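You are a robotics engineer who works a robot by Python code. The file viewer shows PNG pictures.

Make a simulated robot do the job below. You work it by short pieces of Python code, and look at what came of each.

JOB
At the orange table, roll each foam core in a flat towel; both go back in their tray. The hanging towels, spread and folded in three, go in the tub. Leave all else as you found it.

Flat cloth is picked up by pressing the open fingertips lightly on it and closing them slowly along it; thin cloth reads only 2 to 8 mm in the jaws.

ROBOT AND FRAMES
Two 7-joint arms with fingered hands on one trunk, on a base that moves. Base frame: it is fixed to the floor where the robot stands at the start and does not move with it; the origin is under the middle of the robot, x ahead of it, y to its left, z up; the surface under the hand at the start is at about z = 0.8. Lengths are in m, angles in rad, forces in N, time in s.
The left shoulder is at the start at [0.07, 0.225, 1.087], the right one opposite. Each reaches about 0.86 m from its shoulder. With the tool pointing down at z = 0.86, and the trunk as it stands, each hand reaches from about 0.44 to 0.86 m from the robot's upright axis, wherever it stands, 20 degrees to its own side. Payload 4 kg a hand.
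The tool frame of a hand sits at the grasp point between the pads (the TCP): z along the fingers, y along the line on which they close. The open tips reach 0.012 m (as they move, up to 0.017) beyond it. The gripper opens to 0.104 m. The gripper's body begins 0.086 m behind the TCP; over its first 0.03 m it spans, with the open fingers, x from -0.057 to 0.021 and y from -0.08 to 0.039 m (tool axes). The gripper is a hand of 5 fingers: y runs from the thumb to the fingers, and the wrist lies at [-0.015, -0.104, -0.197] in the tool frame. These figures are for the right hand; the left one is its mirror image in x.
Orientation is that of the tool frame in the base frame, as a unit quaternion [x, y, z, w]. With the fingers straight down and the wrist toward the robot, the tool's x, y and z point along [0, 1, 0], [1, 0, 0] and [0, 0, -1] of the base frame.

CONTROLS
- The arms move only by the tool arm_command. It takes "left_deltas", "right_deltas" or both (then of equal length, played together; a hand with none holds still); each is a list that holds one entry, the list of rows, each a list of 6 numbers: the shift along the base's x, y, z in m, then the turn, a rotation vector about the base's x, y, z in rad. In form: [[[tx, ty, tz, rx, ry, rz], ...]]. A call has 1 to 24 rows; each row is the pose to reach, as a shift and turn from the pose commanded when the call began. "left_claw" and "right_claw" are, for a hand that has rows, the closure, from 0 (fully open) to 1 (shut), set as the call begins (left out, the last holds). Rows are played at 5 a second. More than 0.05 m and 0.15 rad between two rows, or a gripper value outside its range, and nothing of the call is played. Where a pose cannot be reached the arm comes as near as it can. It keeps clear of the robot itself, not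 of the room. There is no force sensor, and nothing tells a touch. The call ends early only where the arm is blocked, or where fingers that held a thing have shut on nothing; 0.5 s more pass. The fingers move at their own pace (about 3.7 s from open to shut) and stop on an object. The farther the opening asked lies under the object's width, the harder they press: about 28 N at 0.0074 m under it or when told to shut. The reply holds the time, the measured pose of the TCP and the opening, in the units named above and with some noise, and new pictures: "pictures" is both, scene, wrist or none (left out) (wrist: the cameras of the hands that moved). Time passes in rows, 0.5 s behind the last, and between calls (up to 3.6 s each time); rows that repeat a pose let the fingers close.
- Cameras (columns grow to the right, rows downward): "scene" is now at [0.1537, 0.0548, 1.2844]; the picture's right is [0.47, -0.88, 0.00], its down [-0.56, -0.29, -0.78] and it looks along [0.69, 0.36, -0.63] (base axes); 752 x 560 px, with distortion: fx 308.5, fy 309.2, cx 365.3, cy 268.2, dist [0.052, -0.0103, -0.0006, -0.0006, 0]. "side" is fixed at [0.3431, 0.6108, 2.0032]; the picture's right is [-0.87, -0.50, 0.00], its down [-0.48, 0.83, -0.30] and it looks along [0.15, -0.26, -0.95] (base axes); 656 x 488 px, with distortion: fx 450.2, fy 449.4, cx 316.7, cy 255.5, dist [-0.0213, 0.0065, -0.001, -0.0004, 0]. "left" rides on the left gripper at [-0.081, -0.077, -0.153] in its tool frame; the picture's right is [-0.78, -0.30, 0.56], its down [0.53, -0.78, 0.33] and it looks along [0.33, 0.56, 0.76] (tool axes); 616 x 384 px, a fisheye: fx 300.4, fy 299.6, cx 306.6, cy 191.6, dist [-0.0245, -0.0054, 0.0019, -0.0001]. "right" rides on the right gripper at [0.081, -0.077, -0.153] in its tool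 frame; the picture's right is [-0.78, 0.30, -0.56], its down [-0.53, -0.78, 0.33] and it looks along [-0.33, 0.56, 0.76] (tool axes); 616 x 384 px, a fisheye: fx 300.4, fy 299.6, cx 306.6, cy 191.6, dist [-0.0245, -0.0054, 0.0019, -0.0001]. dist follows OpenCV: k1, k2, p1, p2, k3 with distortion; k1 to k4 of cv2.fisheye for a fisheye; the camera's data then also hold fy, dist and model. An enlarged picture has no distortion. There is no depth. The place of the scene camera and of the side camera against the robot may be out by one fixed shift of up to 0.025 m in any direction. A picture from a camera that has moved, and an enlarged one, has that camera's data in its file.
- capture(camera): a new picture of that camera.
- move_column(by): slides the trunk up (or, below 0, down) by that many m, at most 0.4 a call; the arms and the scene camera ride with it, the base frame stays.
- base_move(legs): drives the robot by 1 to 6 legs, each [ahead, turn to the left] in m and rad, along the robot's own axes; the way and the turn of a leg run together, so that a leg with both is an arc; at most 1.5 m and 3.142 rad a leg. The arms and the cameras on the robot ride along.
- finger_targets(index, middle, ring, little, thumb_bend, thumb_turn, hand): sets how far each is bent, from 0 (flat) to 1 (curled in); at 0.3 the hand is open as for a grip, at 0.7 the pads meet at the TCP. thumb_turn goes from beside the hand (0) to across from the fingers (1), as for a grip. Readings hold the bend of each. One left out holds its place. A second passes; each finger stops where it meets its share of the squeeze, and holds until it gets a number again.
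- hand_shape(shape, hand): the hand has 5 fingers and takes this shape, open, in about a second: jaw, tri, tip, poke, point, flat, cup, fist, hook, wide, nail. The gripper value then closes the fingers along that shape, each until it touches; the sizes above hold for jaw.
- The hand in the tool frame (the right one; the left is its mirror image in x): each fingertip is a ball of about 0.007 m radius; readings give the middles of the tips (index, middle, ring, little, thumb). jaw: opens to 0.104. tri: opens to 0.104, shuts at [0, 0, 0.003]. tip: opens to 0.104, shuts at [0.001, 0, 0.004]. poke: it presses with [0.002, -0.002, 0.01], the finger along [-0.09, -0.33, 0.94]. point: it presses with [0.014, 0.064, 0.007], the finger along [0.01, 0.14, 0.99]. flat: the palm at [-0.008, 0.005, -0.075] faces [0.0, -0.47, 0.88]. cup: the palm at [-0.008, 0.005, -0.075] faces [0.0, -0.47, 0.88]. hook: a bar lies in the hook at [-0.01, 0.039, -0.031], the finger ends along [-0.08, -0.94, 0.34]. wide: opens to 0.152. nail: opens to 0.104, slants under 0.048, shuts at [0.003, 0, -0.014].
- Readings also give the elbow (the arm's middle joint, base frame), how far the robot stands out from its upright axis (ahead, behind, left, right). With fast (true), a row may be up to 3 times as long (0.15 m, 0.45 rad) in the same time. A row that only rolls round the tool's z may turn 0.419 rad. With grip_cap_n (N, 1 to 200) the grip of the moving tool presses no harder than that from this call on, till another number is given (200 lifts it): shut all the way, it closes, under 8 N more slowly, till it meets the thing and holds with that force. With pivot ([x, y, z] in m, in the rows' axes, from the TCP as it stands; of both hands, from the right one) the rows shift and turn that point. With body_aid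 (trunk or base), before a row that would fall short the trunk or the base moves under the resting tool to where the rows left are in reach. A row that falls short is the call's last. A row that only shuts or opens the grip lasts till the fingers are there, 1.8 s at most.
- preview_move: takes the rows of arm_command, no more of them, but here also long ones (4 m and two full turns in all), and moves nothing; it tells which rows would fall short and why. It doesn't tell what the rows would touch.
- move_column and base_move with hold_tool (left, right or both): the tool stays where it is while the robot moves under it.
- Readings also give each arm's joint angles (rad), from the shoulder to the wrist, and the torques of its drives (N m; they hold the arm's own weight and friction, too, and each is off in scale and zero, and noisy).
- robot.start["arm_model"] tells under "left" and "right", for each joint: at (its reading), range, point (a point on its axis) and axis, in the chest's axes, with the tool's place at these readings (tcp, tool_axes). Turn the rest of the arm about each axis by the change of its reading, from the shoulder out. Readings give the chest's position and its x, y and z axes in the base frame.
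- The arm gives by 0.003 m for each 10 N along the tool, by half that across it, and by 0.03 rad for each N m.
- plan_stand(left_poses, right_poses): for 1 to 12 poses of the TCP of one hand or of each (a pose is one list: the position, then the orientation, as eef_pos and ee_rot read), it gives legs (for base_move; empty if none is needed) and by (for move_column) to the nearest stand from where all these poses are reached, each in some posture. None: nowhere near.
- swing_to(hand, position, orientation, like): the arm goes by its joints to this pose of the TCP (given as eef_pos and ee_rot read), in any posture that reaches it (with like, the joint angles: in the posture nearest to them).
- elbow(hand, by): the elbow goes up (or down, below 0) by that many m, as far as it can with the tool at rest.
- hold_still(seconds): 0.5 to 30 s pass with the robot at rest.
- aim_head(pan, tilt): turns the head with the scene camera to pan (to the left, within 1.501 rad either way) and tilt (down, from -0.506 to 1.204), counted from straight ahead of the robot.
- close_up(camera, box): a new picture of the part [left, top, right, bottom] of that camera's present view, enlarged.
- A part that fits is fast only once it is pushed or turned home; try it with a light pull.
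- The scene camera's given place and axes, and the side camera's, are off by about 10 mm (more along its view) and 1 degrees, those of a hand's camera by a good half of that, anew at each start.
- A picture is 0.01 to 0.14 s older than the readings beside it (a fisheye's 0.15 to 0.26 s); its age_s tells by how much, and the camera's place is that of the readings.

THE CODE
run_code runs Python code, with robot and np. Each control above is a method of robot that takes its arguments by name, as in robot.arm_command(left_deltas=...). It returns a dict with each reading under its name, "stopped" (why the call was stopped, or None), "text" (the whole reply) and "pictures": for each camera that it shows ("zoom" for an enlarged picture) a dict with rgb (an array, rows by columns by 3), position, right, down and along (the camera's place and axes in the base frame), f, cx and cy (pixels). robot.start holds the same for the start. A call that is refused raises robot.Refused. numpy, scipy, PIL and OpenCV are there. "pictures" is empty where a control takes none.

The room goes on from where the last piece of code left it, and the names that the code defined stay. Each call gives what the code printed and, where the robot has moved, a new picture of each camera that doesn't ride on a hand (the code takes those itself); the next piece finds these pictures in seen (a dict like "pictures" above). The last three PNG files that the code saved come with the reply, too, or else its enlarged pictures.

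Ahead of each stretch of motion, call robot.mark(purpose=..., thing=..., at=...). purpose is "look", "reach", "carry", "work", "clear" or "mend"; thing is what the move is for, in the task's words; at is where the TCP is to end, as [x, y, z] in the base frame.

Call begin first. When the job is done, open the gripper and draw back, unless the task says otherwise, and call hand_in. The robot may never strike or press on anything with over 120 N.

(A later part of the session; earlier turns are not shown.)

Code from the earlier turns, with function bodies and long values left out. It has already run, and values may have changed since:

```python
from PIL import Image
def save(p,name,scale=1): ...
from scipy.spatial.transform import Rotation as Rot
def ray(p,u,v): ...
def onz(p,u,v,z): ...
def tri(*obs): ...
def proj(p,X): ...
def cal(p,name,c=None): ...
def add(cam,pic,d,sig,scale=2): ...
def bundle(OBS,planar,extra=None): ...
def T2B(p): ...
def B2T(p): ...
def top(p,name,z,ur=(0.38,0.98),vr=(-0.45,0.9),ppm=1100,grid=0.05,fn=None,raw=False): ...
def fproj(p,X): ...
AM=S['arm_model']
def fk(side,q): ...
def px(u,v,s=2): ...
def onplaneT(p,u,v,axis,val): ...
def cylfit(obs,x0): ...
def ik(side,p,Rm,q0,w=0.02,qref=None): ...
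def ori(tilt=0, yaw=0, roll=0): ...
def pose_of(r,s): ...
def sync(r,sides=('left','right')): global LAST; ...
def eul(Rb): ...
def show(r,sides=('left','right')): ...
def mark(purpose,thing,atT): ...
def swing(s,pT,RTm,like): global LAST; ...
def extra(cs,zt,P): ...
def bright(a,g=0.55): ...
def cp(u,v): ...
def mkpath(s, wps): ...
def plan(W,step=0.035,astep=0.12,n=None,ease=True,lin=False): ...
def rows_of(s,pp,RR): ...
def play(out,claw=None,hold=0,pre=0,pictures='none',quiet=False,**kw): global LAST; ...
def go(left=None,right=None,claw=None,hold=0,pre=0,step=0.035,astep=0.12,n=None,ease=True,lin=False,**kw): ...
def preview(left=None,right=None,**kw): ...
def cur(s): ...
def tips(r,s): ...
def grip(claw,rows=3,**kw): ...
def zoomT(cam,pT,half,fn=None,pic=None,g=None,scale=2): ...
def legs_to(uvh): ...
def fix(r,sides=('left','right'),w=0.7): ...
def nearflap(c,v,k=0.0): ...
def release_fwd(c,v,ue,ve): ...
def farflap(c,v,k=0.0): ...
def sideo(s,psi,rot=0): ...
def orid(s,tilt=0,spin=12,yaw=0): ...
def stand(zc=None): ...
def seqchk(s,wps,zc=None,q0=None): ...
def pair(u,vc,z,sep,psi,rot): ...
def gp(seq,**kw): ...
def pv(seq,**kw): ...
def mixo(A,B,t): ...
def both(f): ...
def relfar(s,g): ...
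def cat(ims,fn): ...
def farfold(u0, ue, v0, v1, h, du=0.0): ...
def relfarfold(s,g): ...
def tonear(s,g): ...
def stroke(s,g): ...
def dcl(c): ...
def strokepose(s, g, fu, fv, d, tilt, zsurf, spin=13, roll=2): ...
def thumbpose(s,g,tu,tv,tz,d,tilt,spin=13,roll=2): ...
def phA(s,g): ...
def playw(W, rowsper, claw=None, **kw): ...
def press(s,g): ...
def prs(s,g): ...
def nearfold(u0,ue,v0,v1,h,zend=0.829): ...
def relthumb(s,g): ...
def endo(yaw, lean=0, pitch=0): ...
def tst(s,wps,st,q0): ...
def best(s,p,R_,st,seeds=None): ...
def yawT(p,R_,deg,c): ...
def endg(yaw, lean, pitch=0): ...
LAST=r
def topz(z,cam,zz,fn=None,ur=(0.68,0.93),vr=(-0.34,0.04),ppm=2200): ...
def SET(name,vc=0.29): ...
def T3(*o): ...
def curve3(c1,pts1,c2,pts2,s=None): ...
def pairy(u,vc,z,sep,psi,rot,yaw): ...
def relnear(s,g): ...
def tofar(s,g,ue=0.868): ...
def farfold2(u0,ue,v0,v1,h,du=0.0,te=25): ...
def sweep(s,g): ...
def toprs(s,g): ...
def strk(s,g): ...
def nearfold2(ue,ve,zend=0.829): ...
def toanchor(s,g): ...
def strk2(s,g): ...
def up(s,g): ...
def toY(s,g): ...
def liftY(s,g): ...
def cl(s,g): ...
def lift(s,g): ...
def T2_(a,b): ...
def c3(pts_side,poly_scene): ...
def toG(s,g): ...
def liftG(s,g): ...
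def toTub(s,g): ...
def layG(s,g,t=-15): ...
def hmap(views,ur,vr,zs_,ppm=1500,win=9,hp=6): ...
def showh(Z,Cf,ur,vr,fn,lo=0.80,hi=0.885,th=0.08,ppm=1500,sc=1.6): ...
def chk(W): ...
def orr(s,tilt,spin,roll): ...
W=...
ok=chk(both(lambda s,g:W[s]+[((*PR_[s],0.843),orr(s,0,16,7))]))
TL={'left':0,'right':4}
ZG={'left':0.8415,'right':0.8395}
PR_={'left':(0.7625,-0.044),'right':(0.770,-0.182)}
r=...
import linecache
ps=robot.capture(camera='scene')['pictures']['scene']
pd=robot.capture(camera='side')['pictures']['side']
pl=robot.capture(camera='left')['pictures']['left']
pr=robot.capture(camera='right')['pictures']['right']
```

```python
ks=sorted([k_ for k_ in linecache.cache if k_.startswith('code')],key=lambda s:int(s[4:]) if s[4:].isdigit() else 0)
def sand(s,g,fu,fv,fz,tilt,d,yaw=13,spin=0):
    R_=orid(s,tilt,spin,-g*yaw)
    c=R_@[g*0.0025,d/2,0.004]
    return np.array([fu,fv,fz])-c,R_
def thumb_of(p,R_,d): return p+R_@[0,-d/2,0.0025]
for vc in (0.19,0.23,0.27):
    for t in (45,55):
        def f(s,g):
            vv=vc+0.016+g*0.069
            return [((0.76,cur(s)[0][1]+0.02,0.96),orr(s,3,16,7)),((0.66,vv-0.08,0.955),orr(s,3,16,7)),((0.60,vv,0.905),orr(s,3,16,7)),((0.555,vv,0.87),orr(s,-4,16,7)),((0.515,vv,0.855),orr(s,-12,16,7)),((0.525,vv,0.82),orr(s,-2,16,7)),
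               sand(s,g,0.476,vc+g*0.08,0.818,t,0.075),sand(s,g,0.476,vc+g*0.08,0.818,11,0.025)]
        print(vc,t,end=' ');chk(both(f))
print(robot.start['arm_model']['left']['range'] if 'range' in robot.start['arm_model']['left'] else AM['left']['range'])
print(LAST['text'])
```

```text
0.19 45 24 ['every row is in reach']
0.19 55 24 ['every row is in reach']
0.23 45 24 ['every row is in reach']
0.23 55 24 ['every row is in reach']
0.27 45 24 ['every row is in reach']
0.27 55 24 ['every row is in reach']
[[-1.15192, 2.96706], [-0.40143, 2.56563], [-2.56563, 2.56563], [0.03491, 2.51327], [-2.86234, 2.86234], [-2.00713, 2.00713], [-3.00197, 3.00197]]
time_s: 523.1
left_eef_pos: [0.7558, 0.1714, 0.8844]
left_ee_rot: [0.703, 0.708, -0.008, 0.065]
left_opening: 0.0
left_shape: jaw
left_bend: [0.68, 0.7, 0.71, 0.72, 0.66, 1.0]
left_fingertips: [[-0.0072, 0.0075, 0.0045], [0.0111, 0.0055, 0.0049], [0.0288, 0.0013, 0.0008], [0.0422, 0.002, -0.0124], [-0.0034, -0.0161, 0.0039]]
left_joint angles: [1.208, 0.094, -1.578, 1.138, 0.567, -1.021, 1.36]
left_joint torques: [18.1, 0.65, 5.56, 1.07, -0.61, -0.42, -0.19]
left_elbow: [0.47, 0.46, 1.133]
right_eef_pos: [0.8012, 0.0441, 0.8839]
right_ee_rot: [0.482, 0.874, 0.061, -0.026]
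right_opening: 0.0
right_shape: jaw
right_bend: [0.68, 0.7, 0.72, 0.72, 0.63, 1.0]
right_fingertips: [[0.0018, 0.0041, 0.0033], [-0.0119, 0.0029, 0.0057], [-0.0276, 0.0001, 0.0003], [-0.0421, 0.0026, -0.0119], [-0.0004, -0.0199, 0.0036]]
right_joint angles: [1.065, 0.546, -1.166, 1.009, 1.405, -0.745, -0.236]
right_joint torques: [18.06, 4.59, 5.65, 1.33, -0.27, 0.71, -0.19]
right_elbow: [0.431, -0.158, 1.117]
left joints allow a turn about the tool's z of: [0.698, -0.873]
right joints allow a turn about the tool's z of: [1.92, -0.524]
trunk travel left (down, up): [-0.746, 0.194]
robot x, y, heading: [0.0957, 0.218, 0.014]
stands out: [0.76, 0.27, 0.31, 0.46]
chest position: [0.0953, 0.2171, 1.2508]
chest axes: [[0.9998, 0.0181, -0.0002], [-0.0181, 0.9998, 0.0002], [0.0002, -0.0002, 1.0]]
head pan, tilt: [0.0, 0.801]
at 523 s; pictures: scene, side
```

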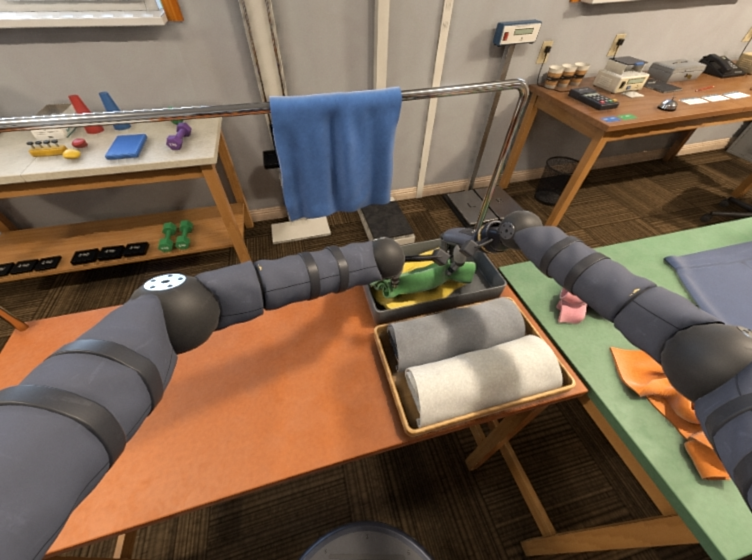

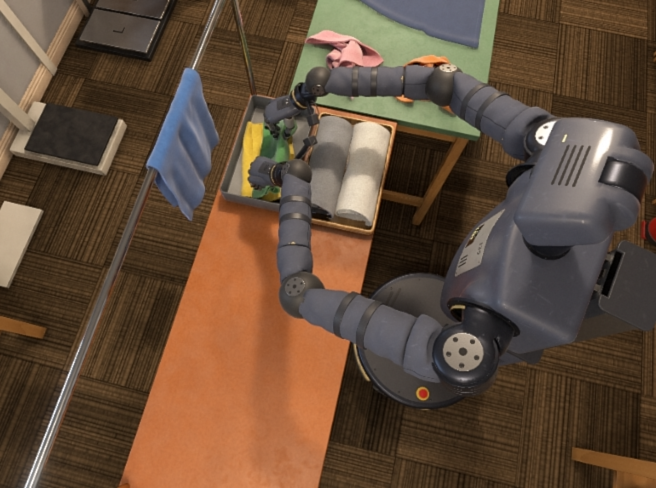

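```python
vcG=0.22
VV={s:vcG+0.016+g*0.0695 for s,g in (('left',1),('right',-1))}
def f(s,g):
    p=cur(s)[0];du=-g*0.002
    return [((p[0]-0.002,p[1]+0.006,0.945),orr(s,3,16,7)),((0.745+du,p[1]+0.07,0.982),orr(s,3,16,7)),((0.665+du,VV[s]-0.075,0.972),orr(s,3,16,7)),((0.615+du,VV[s],0.925),orr(s,5,16,7))]
W=both(f)
if chk(W):
    mark('mend','folded green towel',(0.525,VV['right'],0.82))
    r=go(**W,step=0.032,pictures='wrist')
    cat([Image.fromarray(bright(r['pictures'][s]['rgb'],0.9)) for s in ('left','right')],'a.png')
    zs=zoomT('scene',(0.62,0.22,0.88),130,'c.png',scale=1.4,g=1.1)
    z2=zoomT('side',(0.81,-0.14,0.83),72);topz(z2,'side',0.818).save('b.png')
```

```text
16 ['every row is in reach']
note: ["left joints allow a turn about the tool's z of: [0.698, -1.571]", "right joints allow a turn about the tool's z of: [1.047, -3.665]"]
rows 17
t 526.8 stopped None chest [0.0952, 0.2175, 1.2506]
  left T [0.6116 0.3044 0.9244] tilt/yaw/roll [  6.7 -16.1  -5.5] err [-0.0014 -0.0011 -0.0006] open 0.0 
    q [1.049, 1.318, -1.646, 2.419, 0.248, -1.028, 1.529] tq [6.87, 6.92, 4.36, 1.69, -0.62, -0.87, -0.23] elbowT [0.44 0.66 1.2 ]
  right T [0.6165 0.1681 0.9251] tilt/yaw/roll [ 6.7 16.4  5.8] err [-0.0005  0.0016  0.0001] open 0.0 
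    q [0.967, 0.272, -1.422, 1.909, 0.401, -1.246, 1.094] tq [13.09, 0.58, 6.02, 2.73, -1.03, -0.57, -0.15] elbowT [ 0.4  -0.19  1.07]
at 527 s; pictures: scene, side, a.png, c.png, b.png
```

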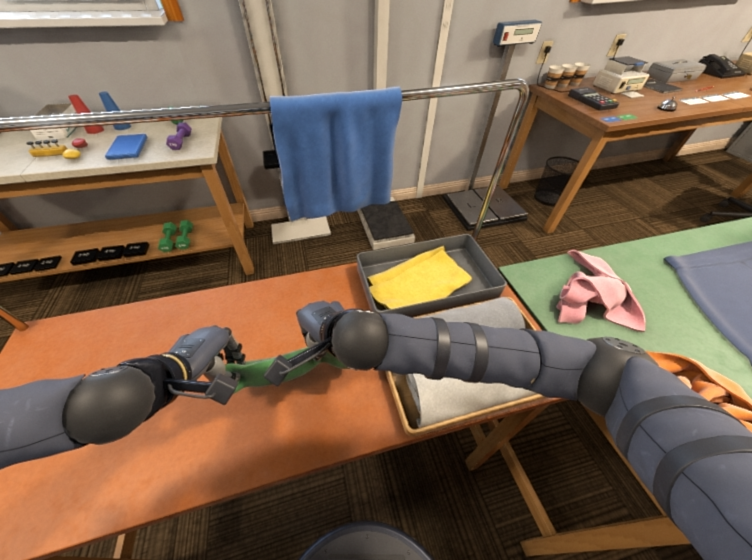

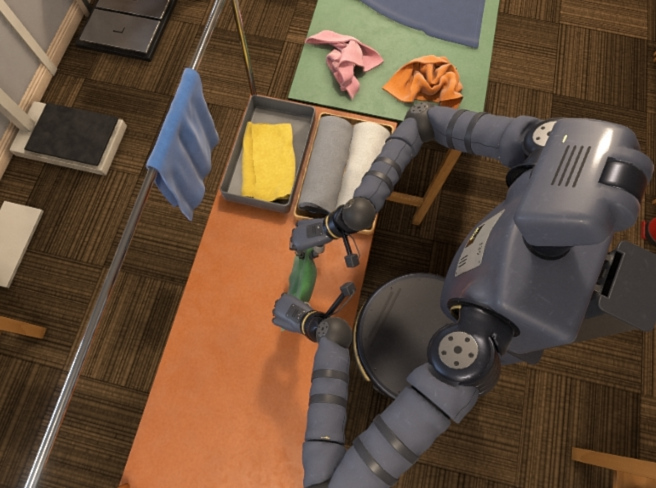

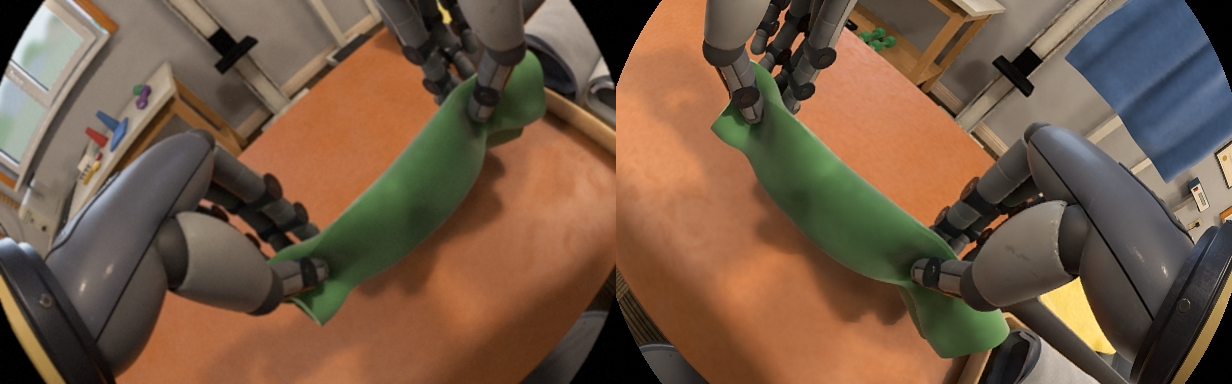

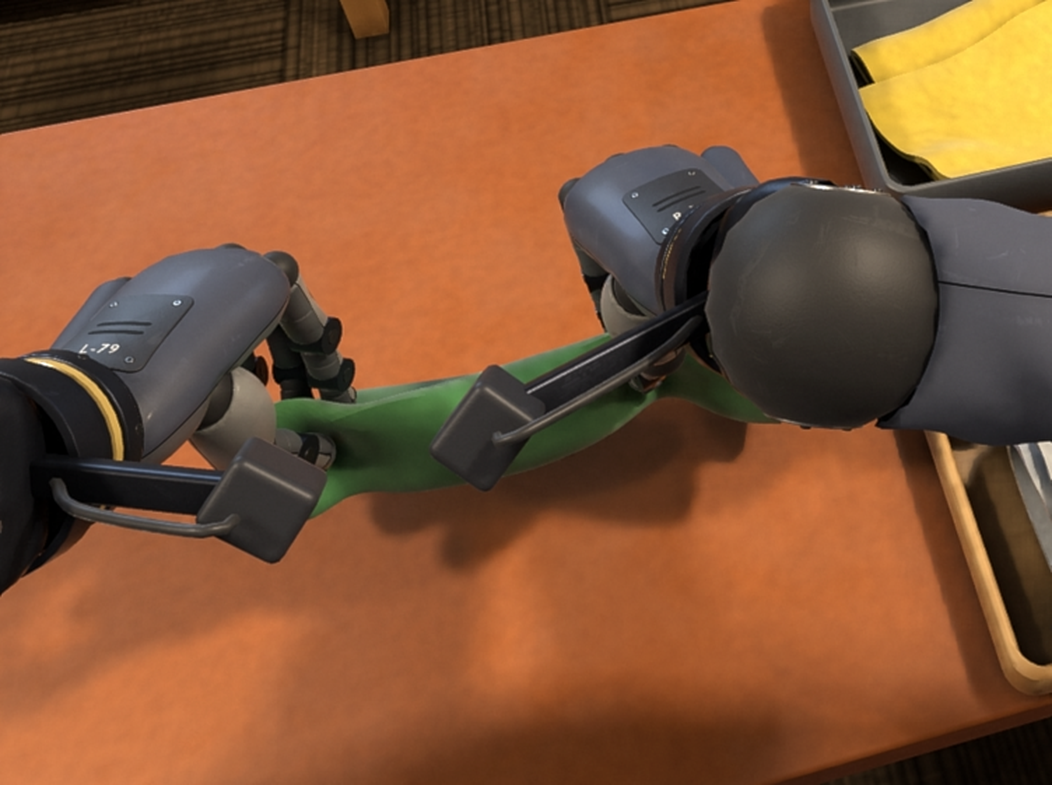

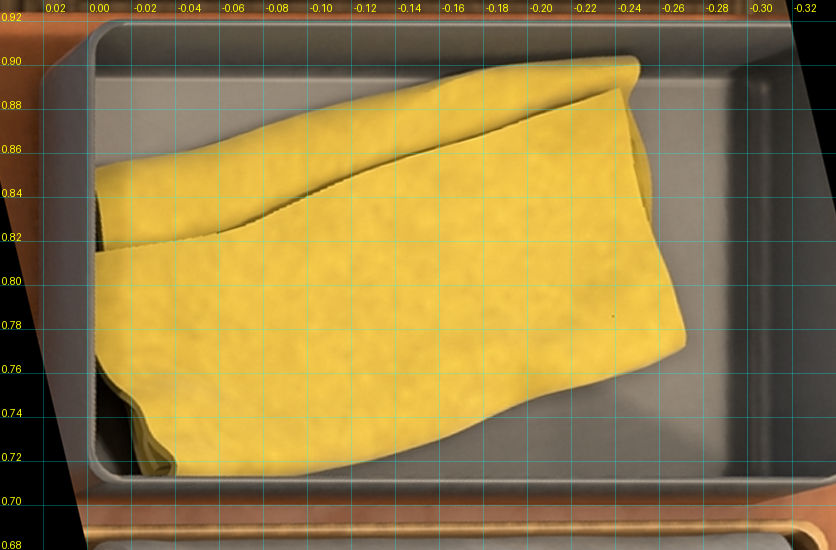

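```python
def f(s,g):
    du=-g*0.002;v=VV[s]
    return [((0.612+du,v,0.890),orr(s,6,16,7)),((0.582+du,v,0.868),orr(s,2,16,7)),((0.545+du,v,0.853),orr(s,-7,16,7)),((0.517+du,v,0.849),orr(s,-15,16,7)),((0.522+du,v,0.836),orr(s,-13,16,7)),((0.535+du,v,0.8235),orr(s,-5,16,7))]
W=both(f)
if chk(W):
    r=go(**W,step=0.018,astep=0.08,pictures='wrist')
    print(tips(r,'left').round(4));print(tips(r,'right').round(4))
    cat([Image.fromarray(bright(r['pictures'][s]['rgb'],0.9)) for s in ('left','right')],'a.png')
    zs=zoomT('scene',(0.55,0.22,0.82),130,'c.png',scale=1.4,g=1.1)
    z2=zoomT('side',(0.55,0.22,0.82),80,'b.png',scale=1.4,g=1.1)
```

```text
9 ['every row is in reach']
note: ["left joints allow a turn about the tool's z of: [0.873, -1.745]", "right joints allow a turn about the tool's z of: [1.222, -0.873]"]
rows 13
t 530.2 stopped None chest [0.094, 0.2169, 1.2514]
  left T [0.5307 0.3035 0.8264] tilt/yaw/roll [ -3.  -16.1  -8.4] err [-0.0023 -0.002   0.0029] open 0.0 
    q [0.819, 1.23, -1.759, 2.339, 0.045, -0.969, 1.681] tq [4.7, 8.22, 2.18, 0.87, -0.24, -1.39, -0.29] elbowT [0.45 0.65 1.16]
  right T [0.5356 0.1683 0.8262] tilt/yaw/roll [-2.9 16.2  8.5] err [-0.0014  0.0018  0.0027] open 0.0 
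    q [0.792, 0.323, -1.534, 1.902, 0.347, -1.182, 1.136] tq [10.28, 1.81, 3.92, 2.62, -0.93, -0.7, -0.17] elbowT [ 0.36 -0.2   1.03]
[[0.5344 0.2935 0.8226]
 [0.5374 0.3129 0.8197]
 [0.5378 0.33   0.8219]
 [0.5453 0.3446 0.8324]
 [0.514  0.3044 0.8239]]
[[0.5387 0.1716 0.823 ]
 [0.5412 0.1583 0.8195]
 [0.5433 0.1422 0.8218]
 [0.5508 0.1276 0.8316]
 [0.5166 0.1636 0.8231]]
at 530 s; pictures: scene, side, a.png, c.png, b.png
```

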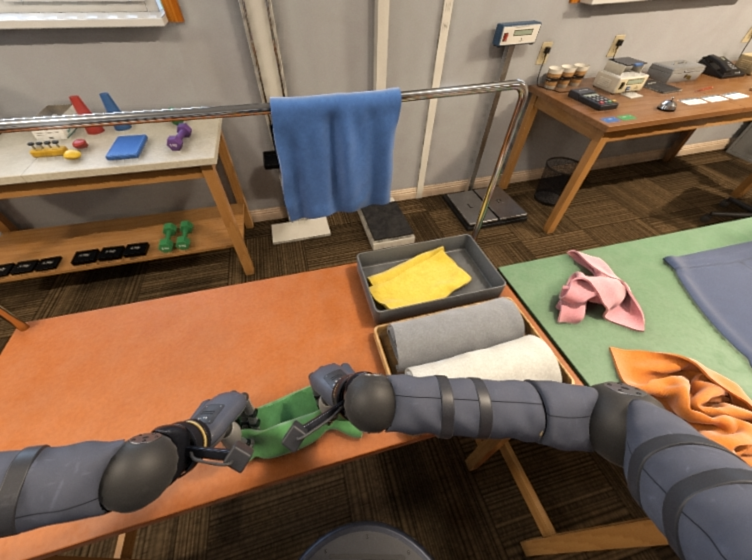

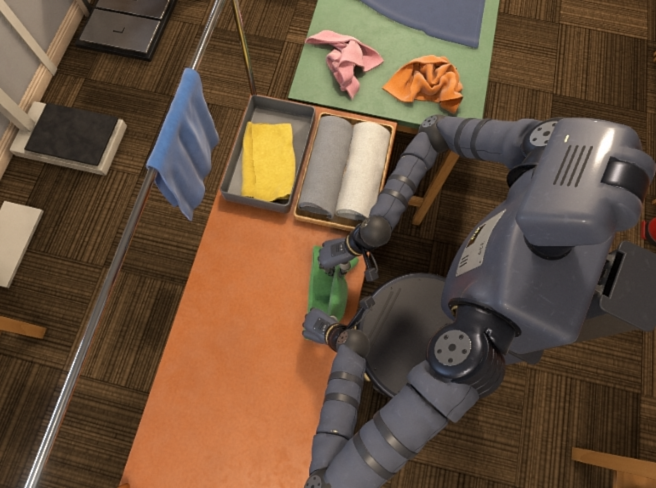

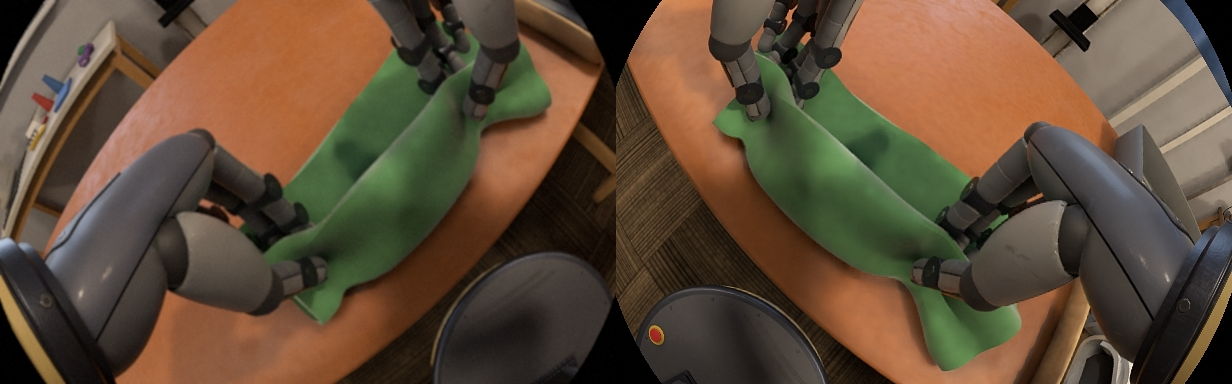

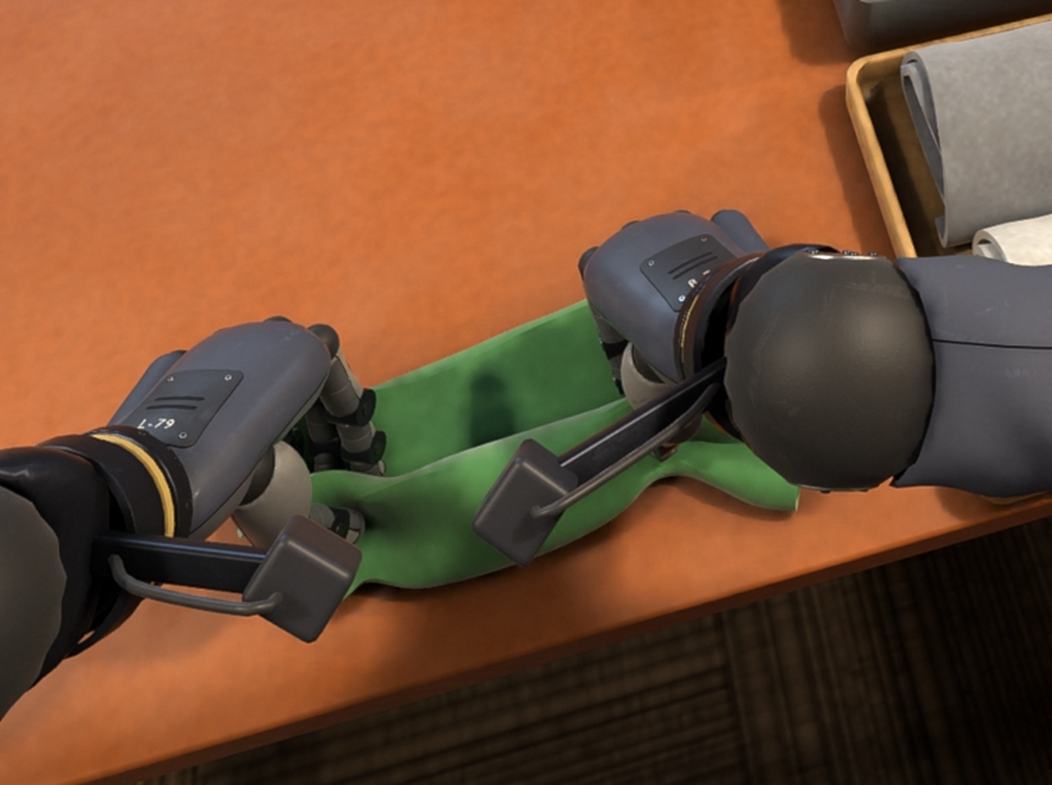

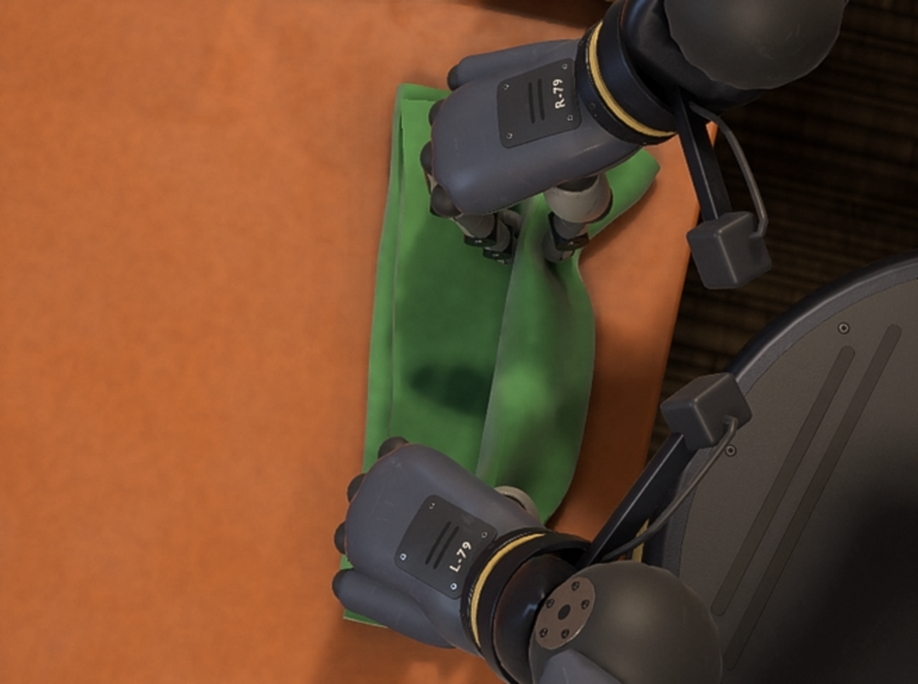

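```python
mark('mend','folded green towel',(0.535,VV['right'],0.82))
W=both(lambda s,g:[((0.533-g*0.002,VV[s],0.8215),orr(s,0,16,5)),((0.535-g*0.002,VV[s]+g*0.002,0.8200),orr(s,1,16,4))])
r=playw(W,[3,6],claw={'left':0.46,'right':0.46},pictures='wrist')
print(tips(r,'left').round(4));print(tips(r,'right').round(4))
cat([Image.fromarray(bright(r['pictures'][s]['rgb'],0.9)) for s in ('left','right')],'a.png')
zs=zoomT('scene',(0.55,0.22,0.82),130,'c.png',scale=1.4,g=1.1)
z2=zoomT('side',(0.55,0.22,0.82),80,'b.png',scale=1.4,g=1.1)
```

```text
note: ["left joints allow a turn about the tool's z of: [1.047, -1.571]", "right joints allow a turn about the tool's z of: [1.222, -1.047]"]
rows 9
t 532.5 stopped None chest [0.095, 0.2175, 1.2514]
  left T [0.5329 0.3071 0.8207] tilt/yaw/roll [  2.1 -15.9  -3.6] err [-0.0001 -0.0004  0.0007] open 0.035 
    q [0.789, 1.18, -1.812, 2.347, -0.136, -1.114, 1.744] tq [4.43, 5.58, 1.82, 3.58, -0.06, -0.16, -0.01] elbowT [0.45 0.64 1.15]
  right T [0.5369 0.1642 0.8206] tilt/yaw/roll [ 2.2 15.9  3.6] err [-0.0001 -0.0003  0.0006] open 0.0378 
    q [0.757, 0.316, -1.574, 1.925, 0.162, -1.232, 1.176] tq [9.25, -1.02, 3.54, 4.1, -0.32, -0.2, -0.07] elbowT [ 0.35 -0.19  1.02]
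[[0.5545 0.2951 0.8192]
 [0.5597 0.3102 0.8182]
 [0.5612 0.3273 0.8192]
 [0.5657 0.3433 0.8309]
 [0.512  0.3124 0.8164]]
[[0.5581 0.1765 0.8186]
 [0.5685 0.1618 0.8189]
 [0.5669 0.1447 0.82  ]
 [0.5714 0.1285 0.8316]
 [0.5175 0.159  0.8181]]
at 533 s; pictures: scene, side, a.png, c.png, b.png
```

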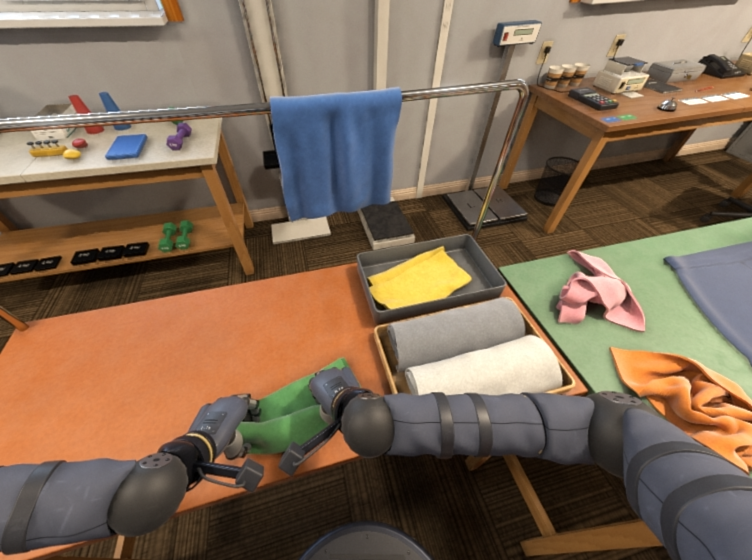

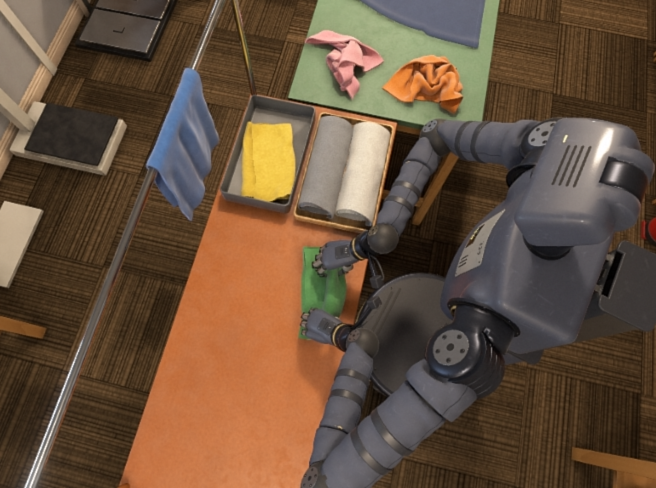

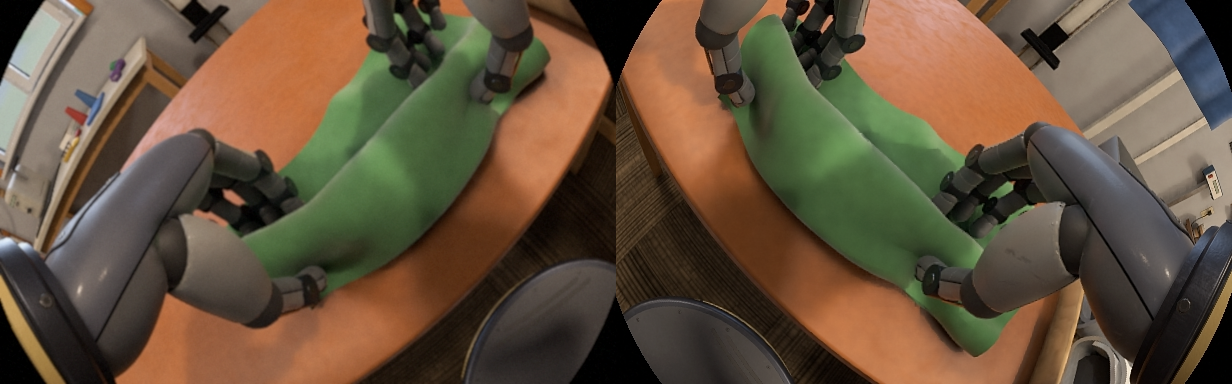

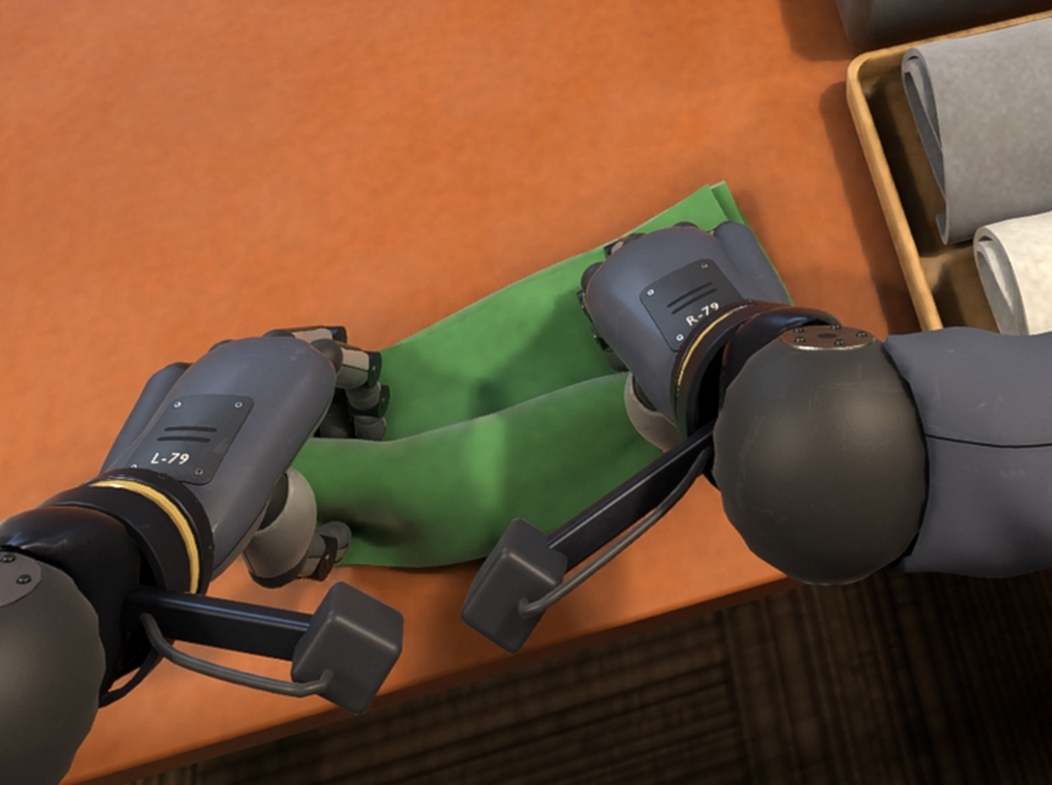

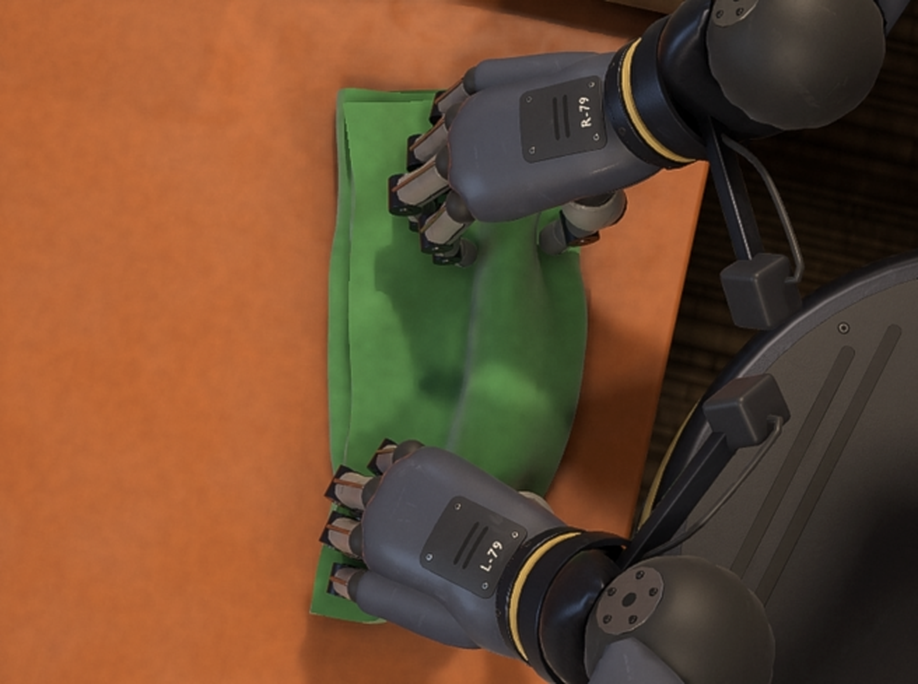

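```python
W=both(lambda s,g:[((0.546-g*0.002,VV[s]+g*0.002,0.8208),orr(s,1,16,4))])
r=playw(W,[6],claw={'left':0.34,'right':0.34},hold=1,pictures='wrist')
print(tips(r,'left').round(4));print(tips(r,'right').round(4))
cat([Image.fromarray(bright(r['pictures'][s]['rgb'],0.9)) for s in ('left','right')],'a.png')
zs=zoomT('scene',(0.55,0.22,0.82),130,'c.png',scale=1.4,g=1.1)
z2=zoomT('side',(0.55,0.22,0.82),80,'b.png',scale=1.4,g=1.1)
```

```text
note: ["left joints allow a turn about the tool's z of: [1.047, -1.571]", "right joints allow a turn about the tool's z of: [1.222, -1.047]"]
rows 7
t 534.5 stopped None chest [0.095, 0.2173, 1.2513]
  left T [0.544  0.3077 0.821 ] tilt/yaw/roll [  2.1 -15.9  -3.6] err [-0.      0.0002  0.0002] open 0.0716 
    q [0.808, 1.183, -1.798, 2.327, -0.101, -1.087, 1.726] tq [6.61, 6.51, 3.05, 3.8, -0.45, -0.24, 0.0] elbowT [0.45 0.64 1.15]
  right T [0.5476 0.1642 0.8214] tilt/yaw/roll [ 2.2 15.9  3.6] err [-0.0004 -0.0003  0.0006] open 0.0468 
    q [0.768, 0.305, -1.56, 1.897, 0.183, -1.216, 1.162] tq [9.58, -1.17, 3.4, 4.84, -0.45, 0.15, -0.03] elbowT [ 0.36 -0.19  1.02]
[[0.5832 0.2904 0.8192]
 [0.5868 0.307  0.8183]
 [0.5917 0.3221 0.8212]
 [0.5964 0.3381 0.8332]
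 [0.5034 0.3191 0.8167]]
[[0.5753 0.1784 0.8185]
 [0.5825 0.1624 0.8174]
 [0.5847 0.1461 0.8206]
 [0.5883 0.1294 0.832 ]
 [0.5216 0.1573 0.8185]]
at 535 s; pictures: scene, side, a.png, c.png, b.png
```

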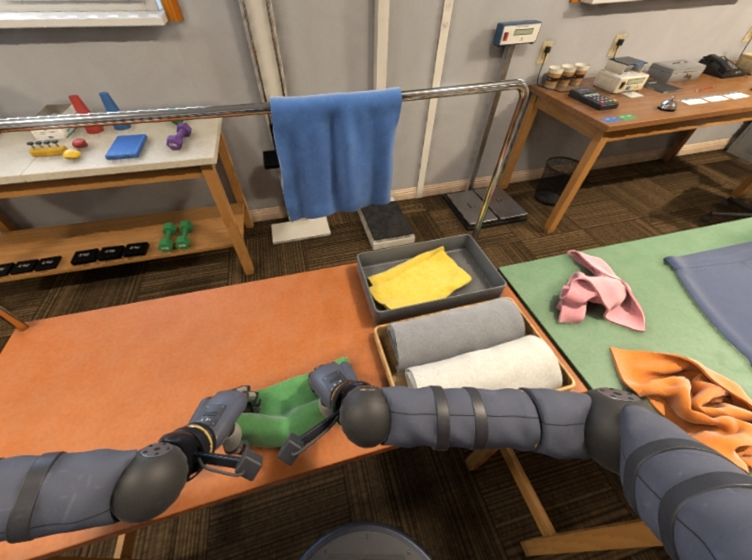

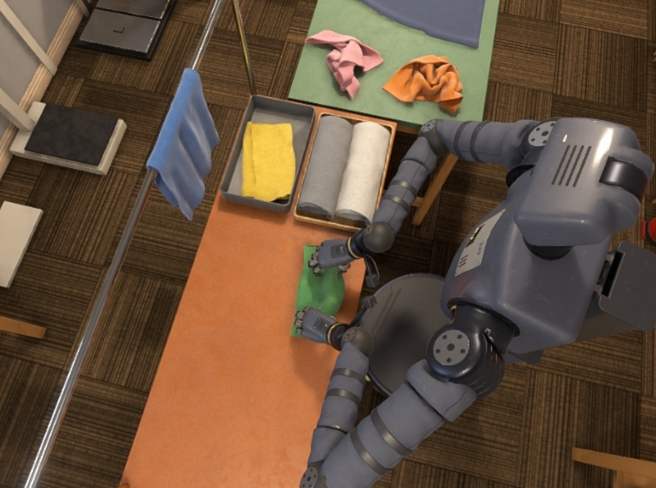

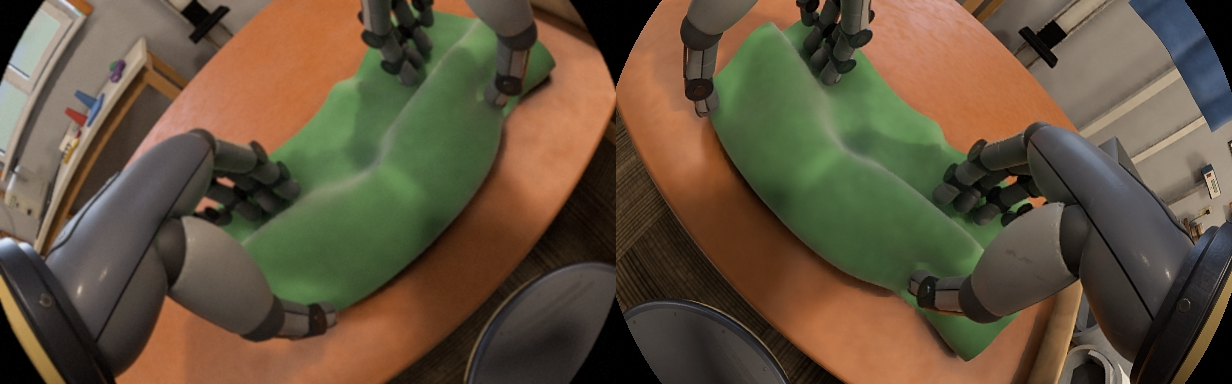

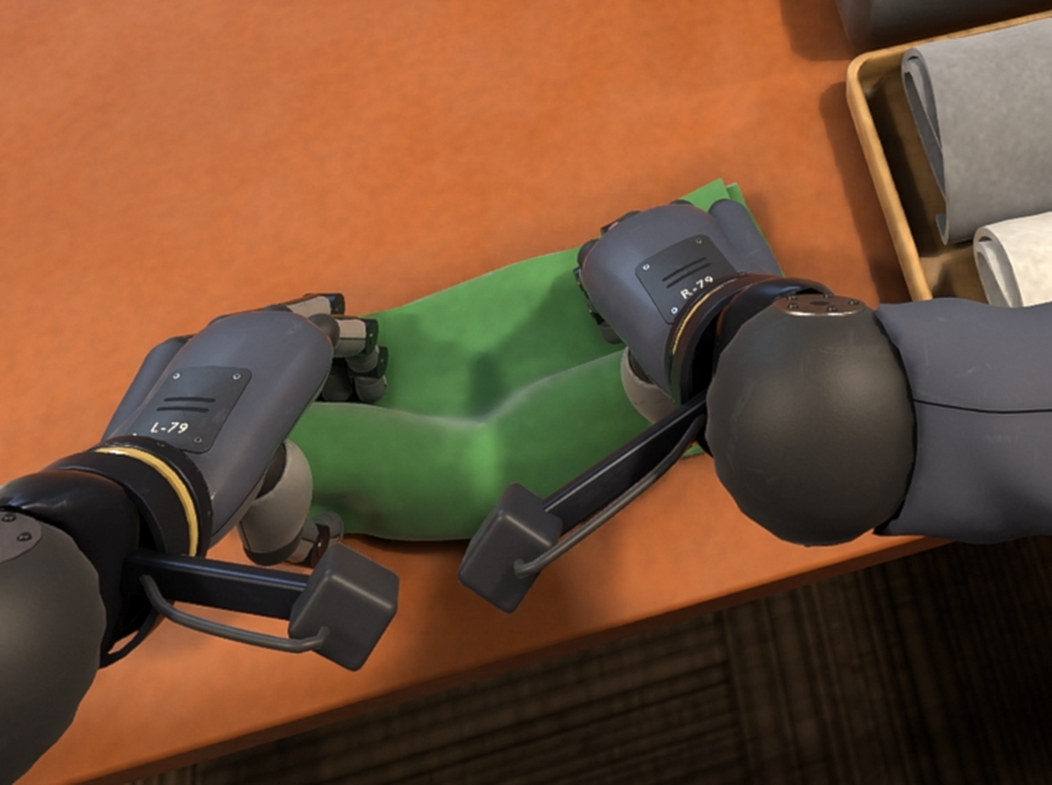

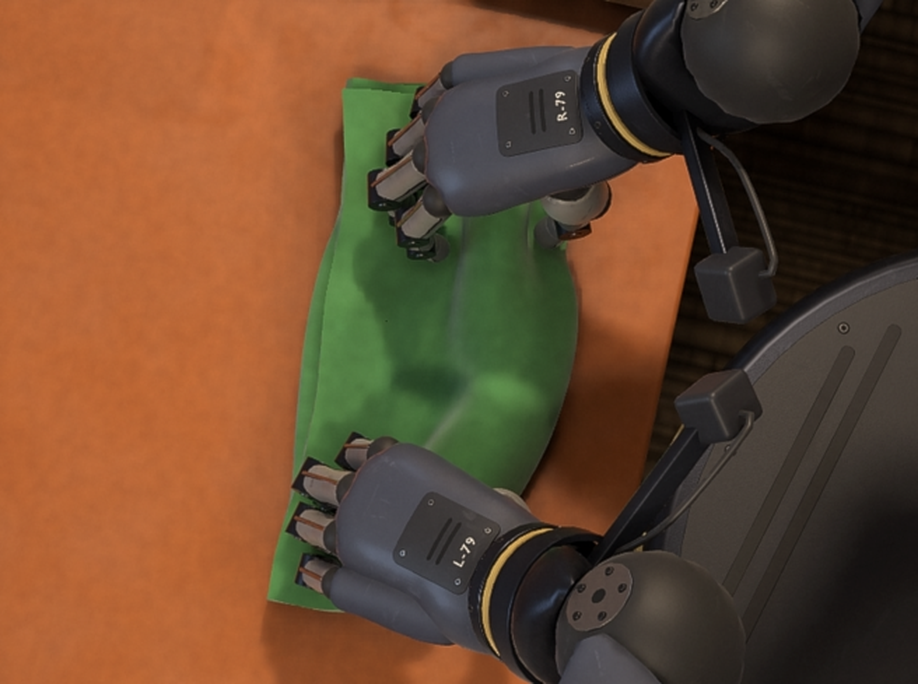

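```python
zl=zoomT('left',(0.56,0.12,0.82),70,'a.png',g=0.9,scale=1.3)
zr=zoomT('right',(0.56,0.33,0.82),70,'b.png',g=0.9,scale=1.3)
i1=top(z2,'side',0.815,ur=(0.44,0.70),vr=(0.05,0.39),ppm=2200,grid=0.02)
V=[cal(z2,'side'),cal(zs,'scene'),cal(r['pictures']['left'],'left'),cal(r['pictures']['right'],'right')]
Z,Cf=hmap(V,(0.46,0.68),(0.07,0.37),np.arange(0.802,0.86,0.002))
showh(Z,Cf,(0.46,0.68),(0.07,0.37),'h.png',hi=0.855)
cat([i1,Image.open('h.png')],'c.png')
```

```text
at 535 s; pictures: b.png, h.png, c.png
```

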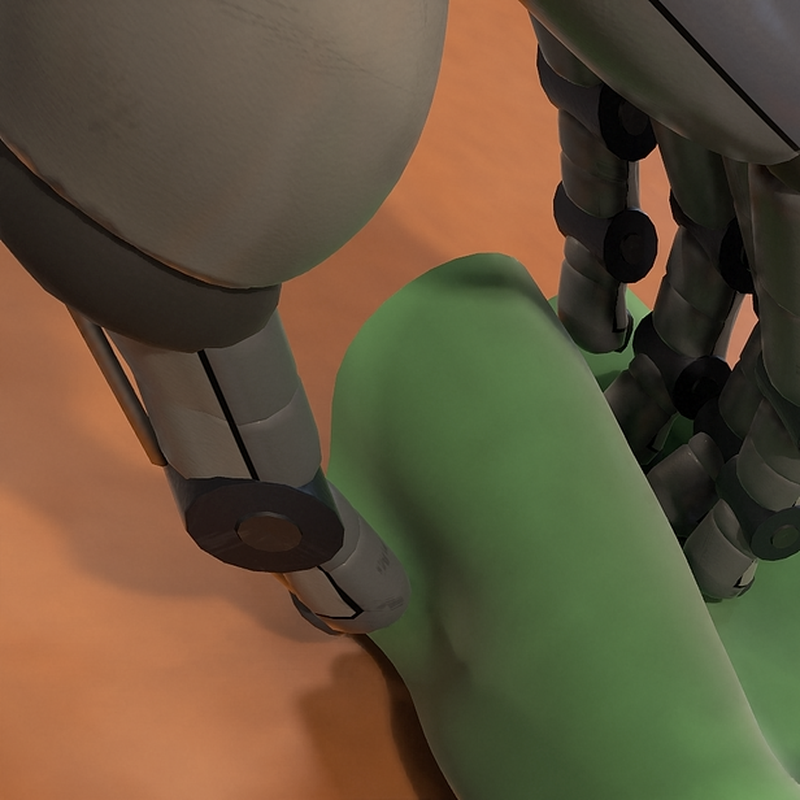

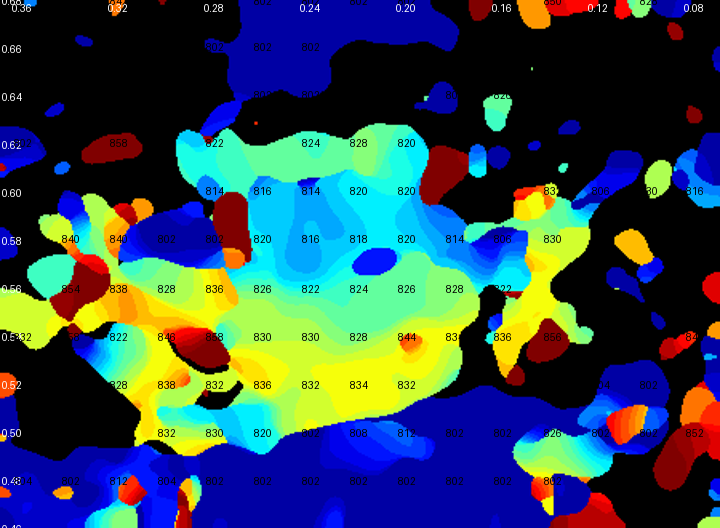

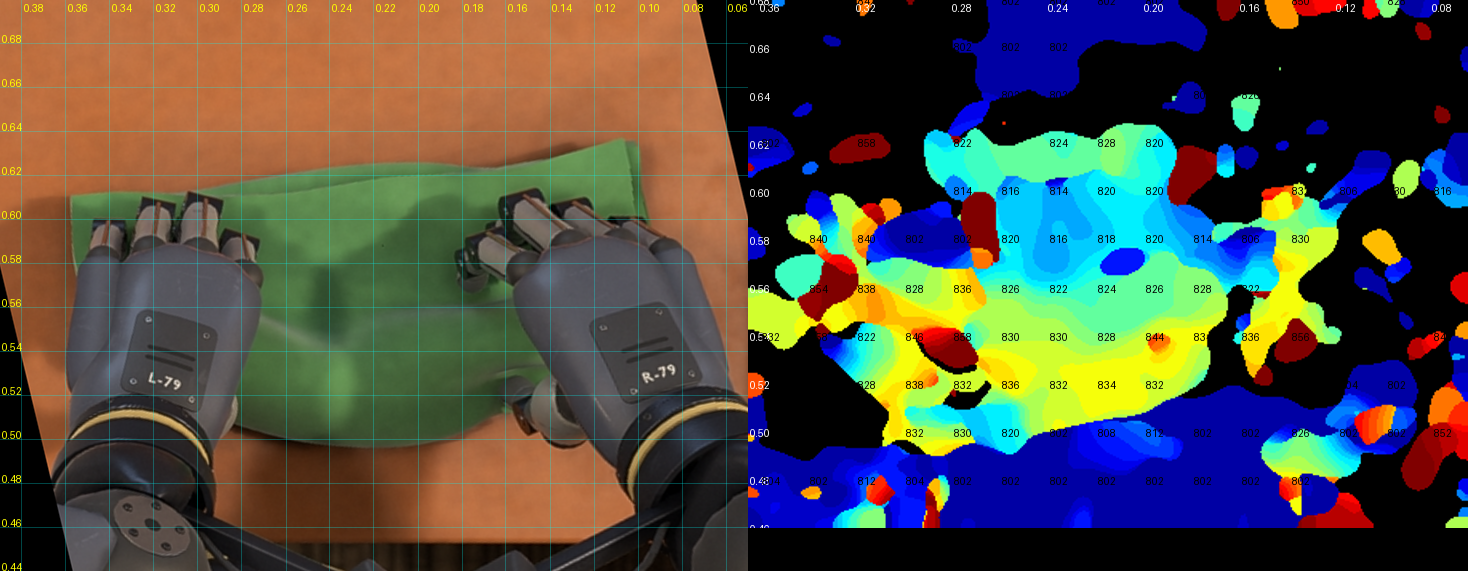

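```python
vcG=0.232
PA={'left':(0.583,vcG+0.074),'right':(0.593,vcG-0.074)}
mark('mend','folded green towel',(*PA['right'],0.82))
r=go(**both(lambda s,g:[((cur(s)[0][0]+0.002,cur(s)[0][1],0.856),orr(s,0,16,4))]),n=3,ease=False)
if not r['stopped']:
    W=both(lambda s,g:[((PA[s][0]-0.004,PA[s][1],0.860),orr(s,-1,16,4)),((*PA[s],0.840),orr(s,-2,16,4))])
    r=playw(W,[7,3],claw={'left':0.9,'right':0.9},pictures='wrist')
    print(tips(r,'left').round(4));print(tips(r,'right').round(4))
    cat([Image.fromarray(bright(r['pictures'][s]['rgb'],0.9)) for s in ('left','right')],'a.png')
    z2=zoomT('side',(0.55,0.22,0.82),80)
    i1=top(z2,'side',0.815,ur=(0.44,0.70),vr=(0.05,0.39),ppm=2200,grid=0.02,fn='b.png')
```

```text
note: ["left joints allow a turn about the tool's z of: [0.698, -1.396]", "right joints allow a turn about the tool's z of: [1.047, -1.047]"]
rows 3
t 536.5 stopped None chest [0.0951, 0.2175, 1.2512]
  left T [0.5454 0.3082 0.8561] tilt/yaw/roll [  1.  -15.8  -4. ] err [-0.0006  0.0007  0.0001] open 0.0654 
    q [0.873, 1.243, -1.759, 2.417, 0.03, -1.105, 1.653] tq [7.11, 5.74, 4.26, 4.34, -0.56, 0.11, -0.05] elbowT [0.45 0.65 1.17]
  right T [0.5496 0.1646 0.8565] tilt/yaw/roll [ 1.4 16.1  3.9] err [-0.0004  0.0001  0.0005] open 0.0651 
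    q [0.831, 0.305, -1.529, 1.963, 0.278, -1.29, 1.147] tq [10.98, -1.51, 4.99, 4.36, -0.62, 0.3, -0.03] elbowT [ 0.37 -0.19  1.04]
note: ["left joints allow a turn about the tool's z of: [0.698, -1.745]", "right joints allow a turn about the tool's z of: [2.094, -2.967]"]
rows 10
t 538.9 stopped None chest [0.0954, 0.2176, 1.251]
  left T [0.5829 0.3065 0.8393] tilt/yaw/roll [ -0.7 -15.8  -4.1] err [-0.0001  0.0005 -0.0007] open 0.0099 
    q [0.911, 1.201, -1.719, 2.281, 0.159, -1.011, 1.581] tq [7.4, 4.95, 4.84, 3.5, -0.62, 0.07, 0.02] elbowT [0.46 0.64 1.16]
  right T [0.5931 0.1582 0.8398] tilt/yaw/roll [-0.9 16.   4.6] err [ 0.0001  0.0002 -0.0002] open 0.0099 
    q [0.874, 0.274, -1.503, 1.787, 0.394, -1.173, 1.065] tq [11.85, -1.36, 5.08, 4.14, -0.61, 0.34, -0.02] elbowT [ 0.38 -0.19  1.04]
[[0.5925 0.2972 0.8362]
 [0.5976 0.3133 0.8346]
 [0.6022 0.3297 0.8361]
 [0.6095 0.3451 0.8482]
 [0.5708 0.3104 0.8369]]
[[0.6032 0.1671 0.8358]
 [0.6078 0.1504 0.8356]
 [0.6131 0.1353 0.8376]
 [0.6186 0.1206 0.8484]
 [0.5804 0.1554 0.8368]]
at 539 s; pictures: scene, side, a.png, b.png
```

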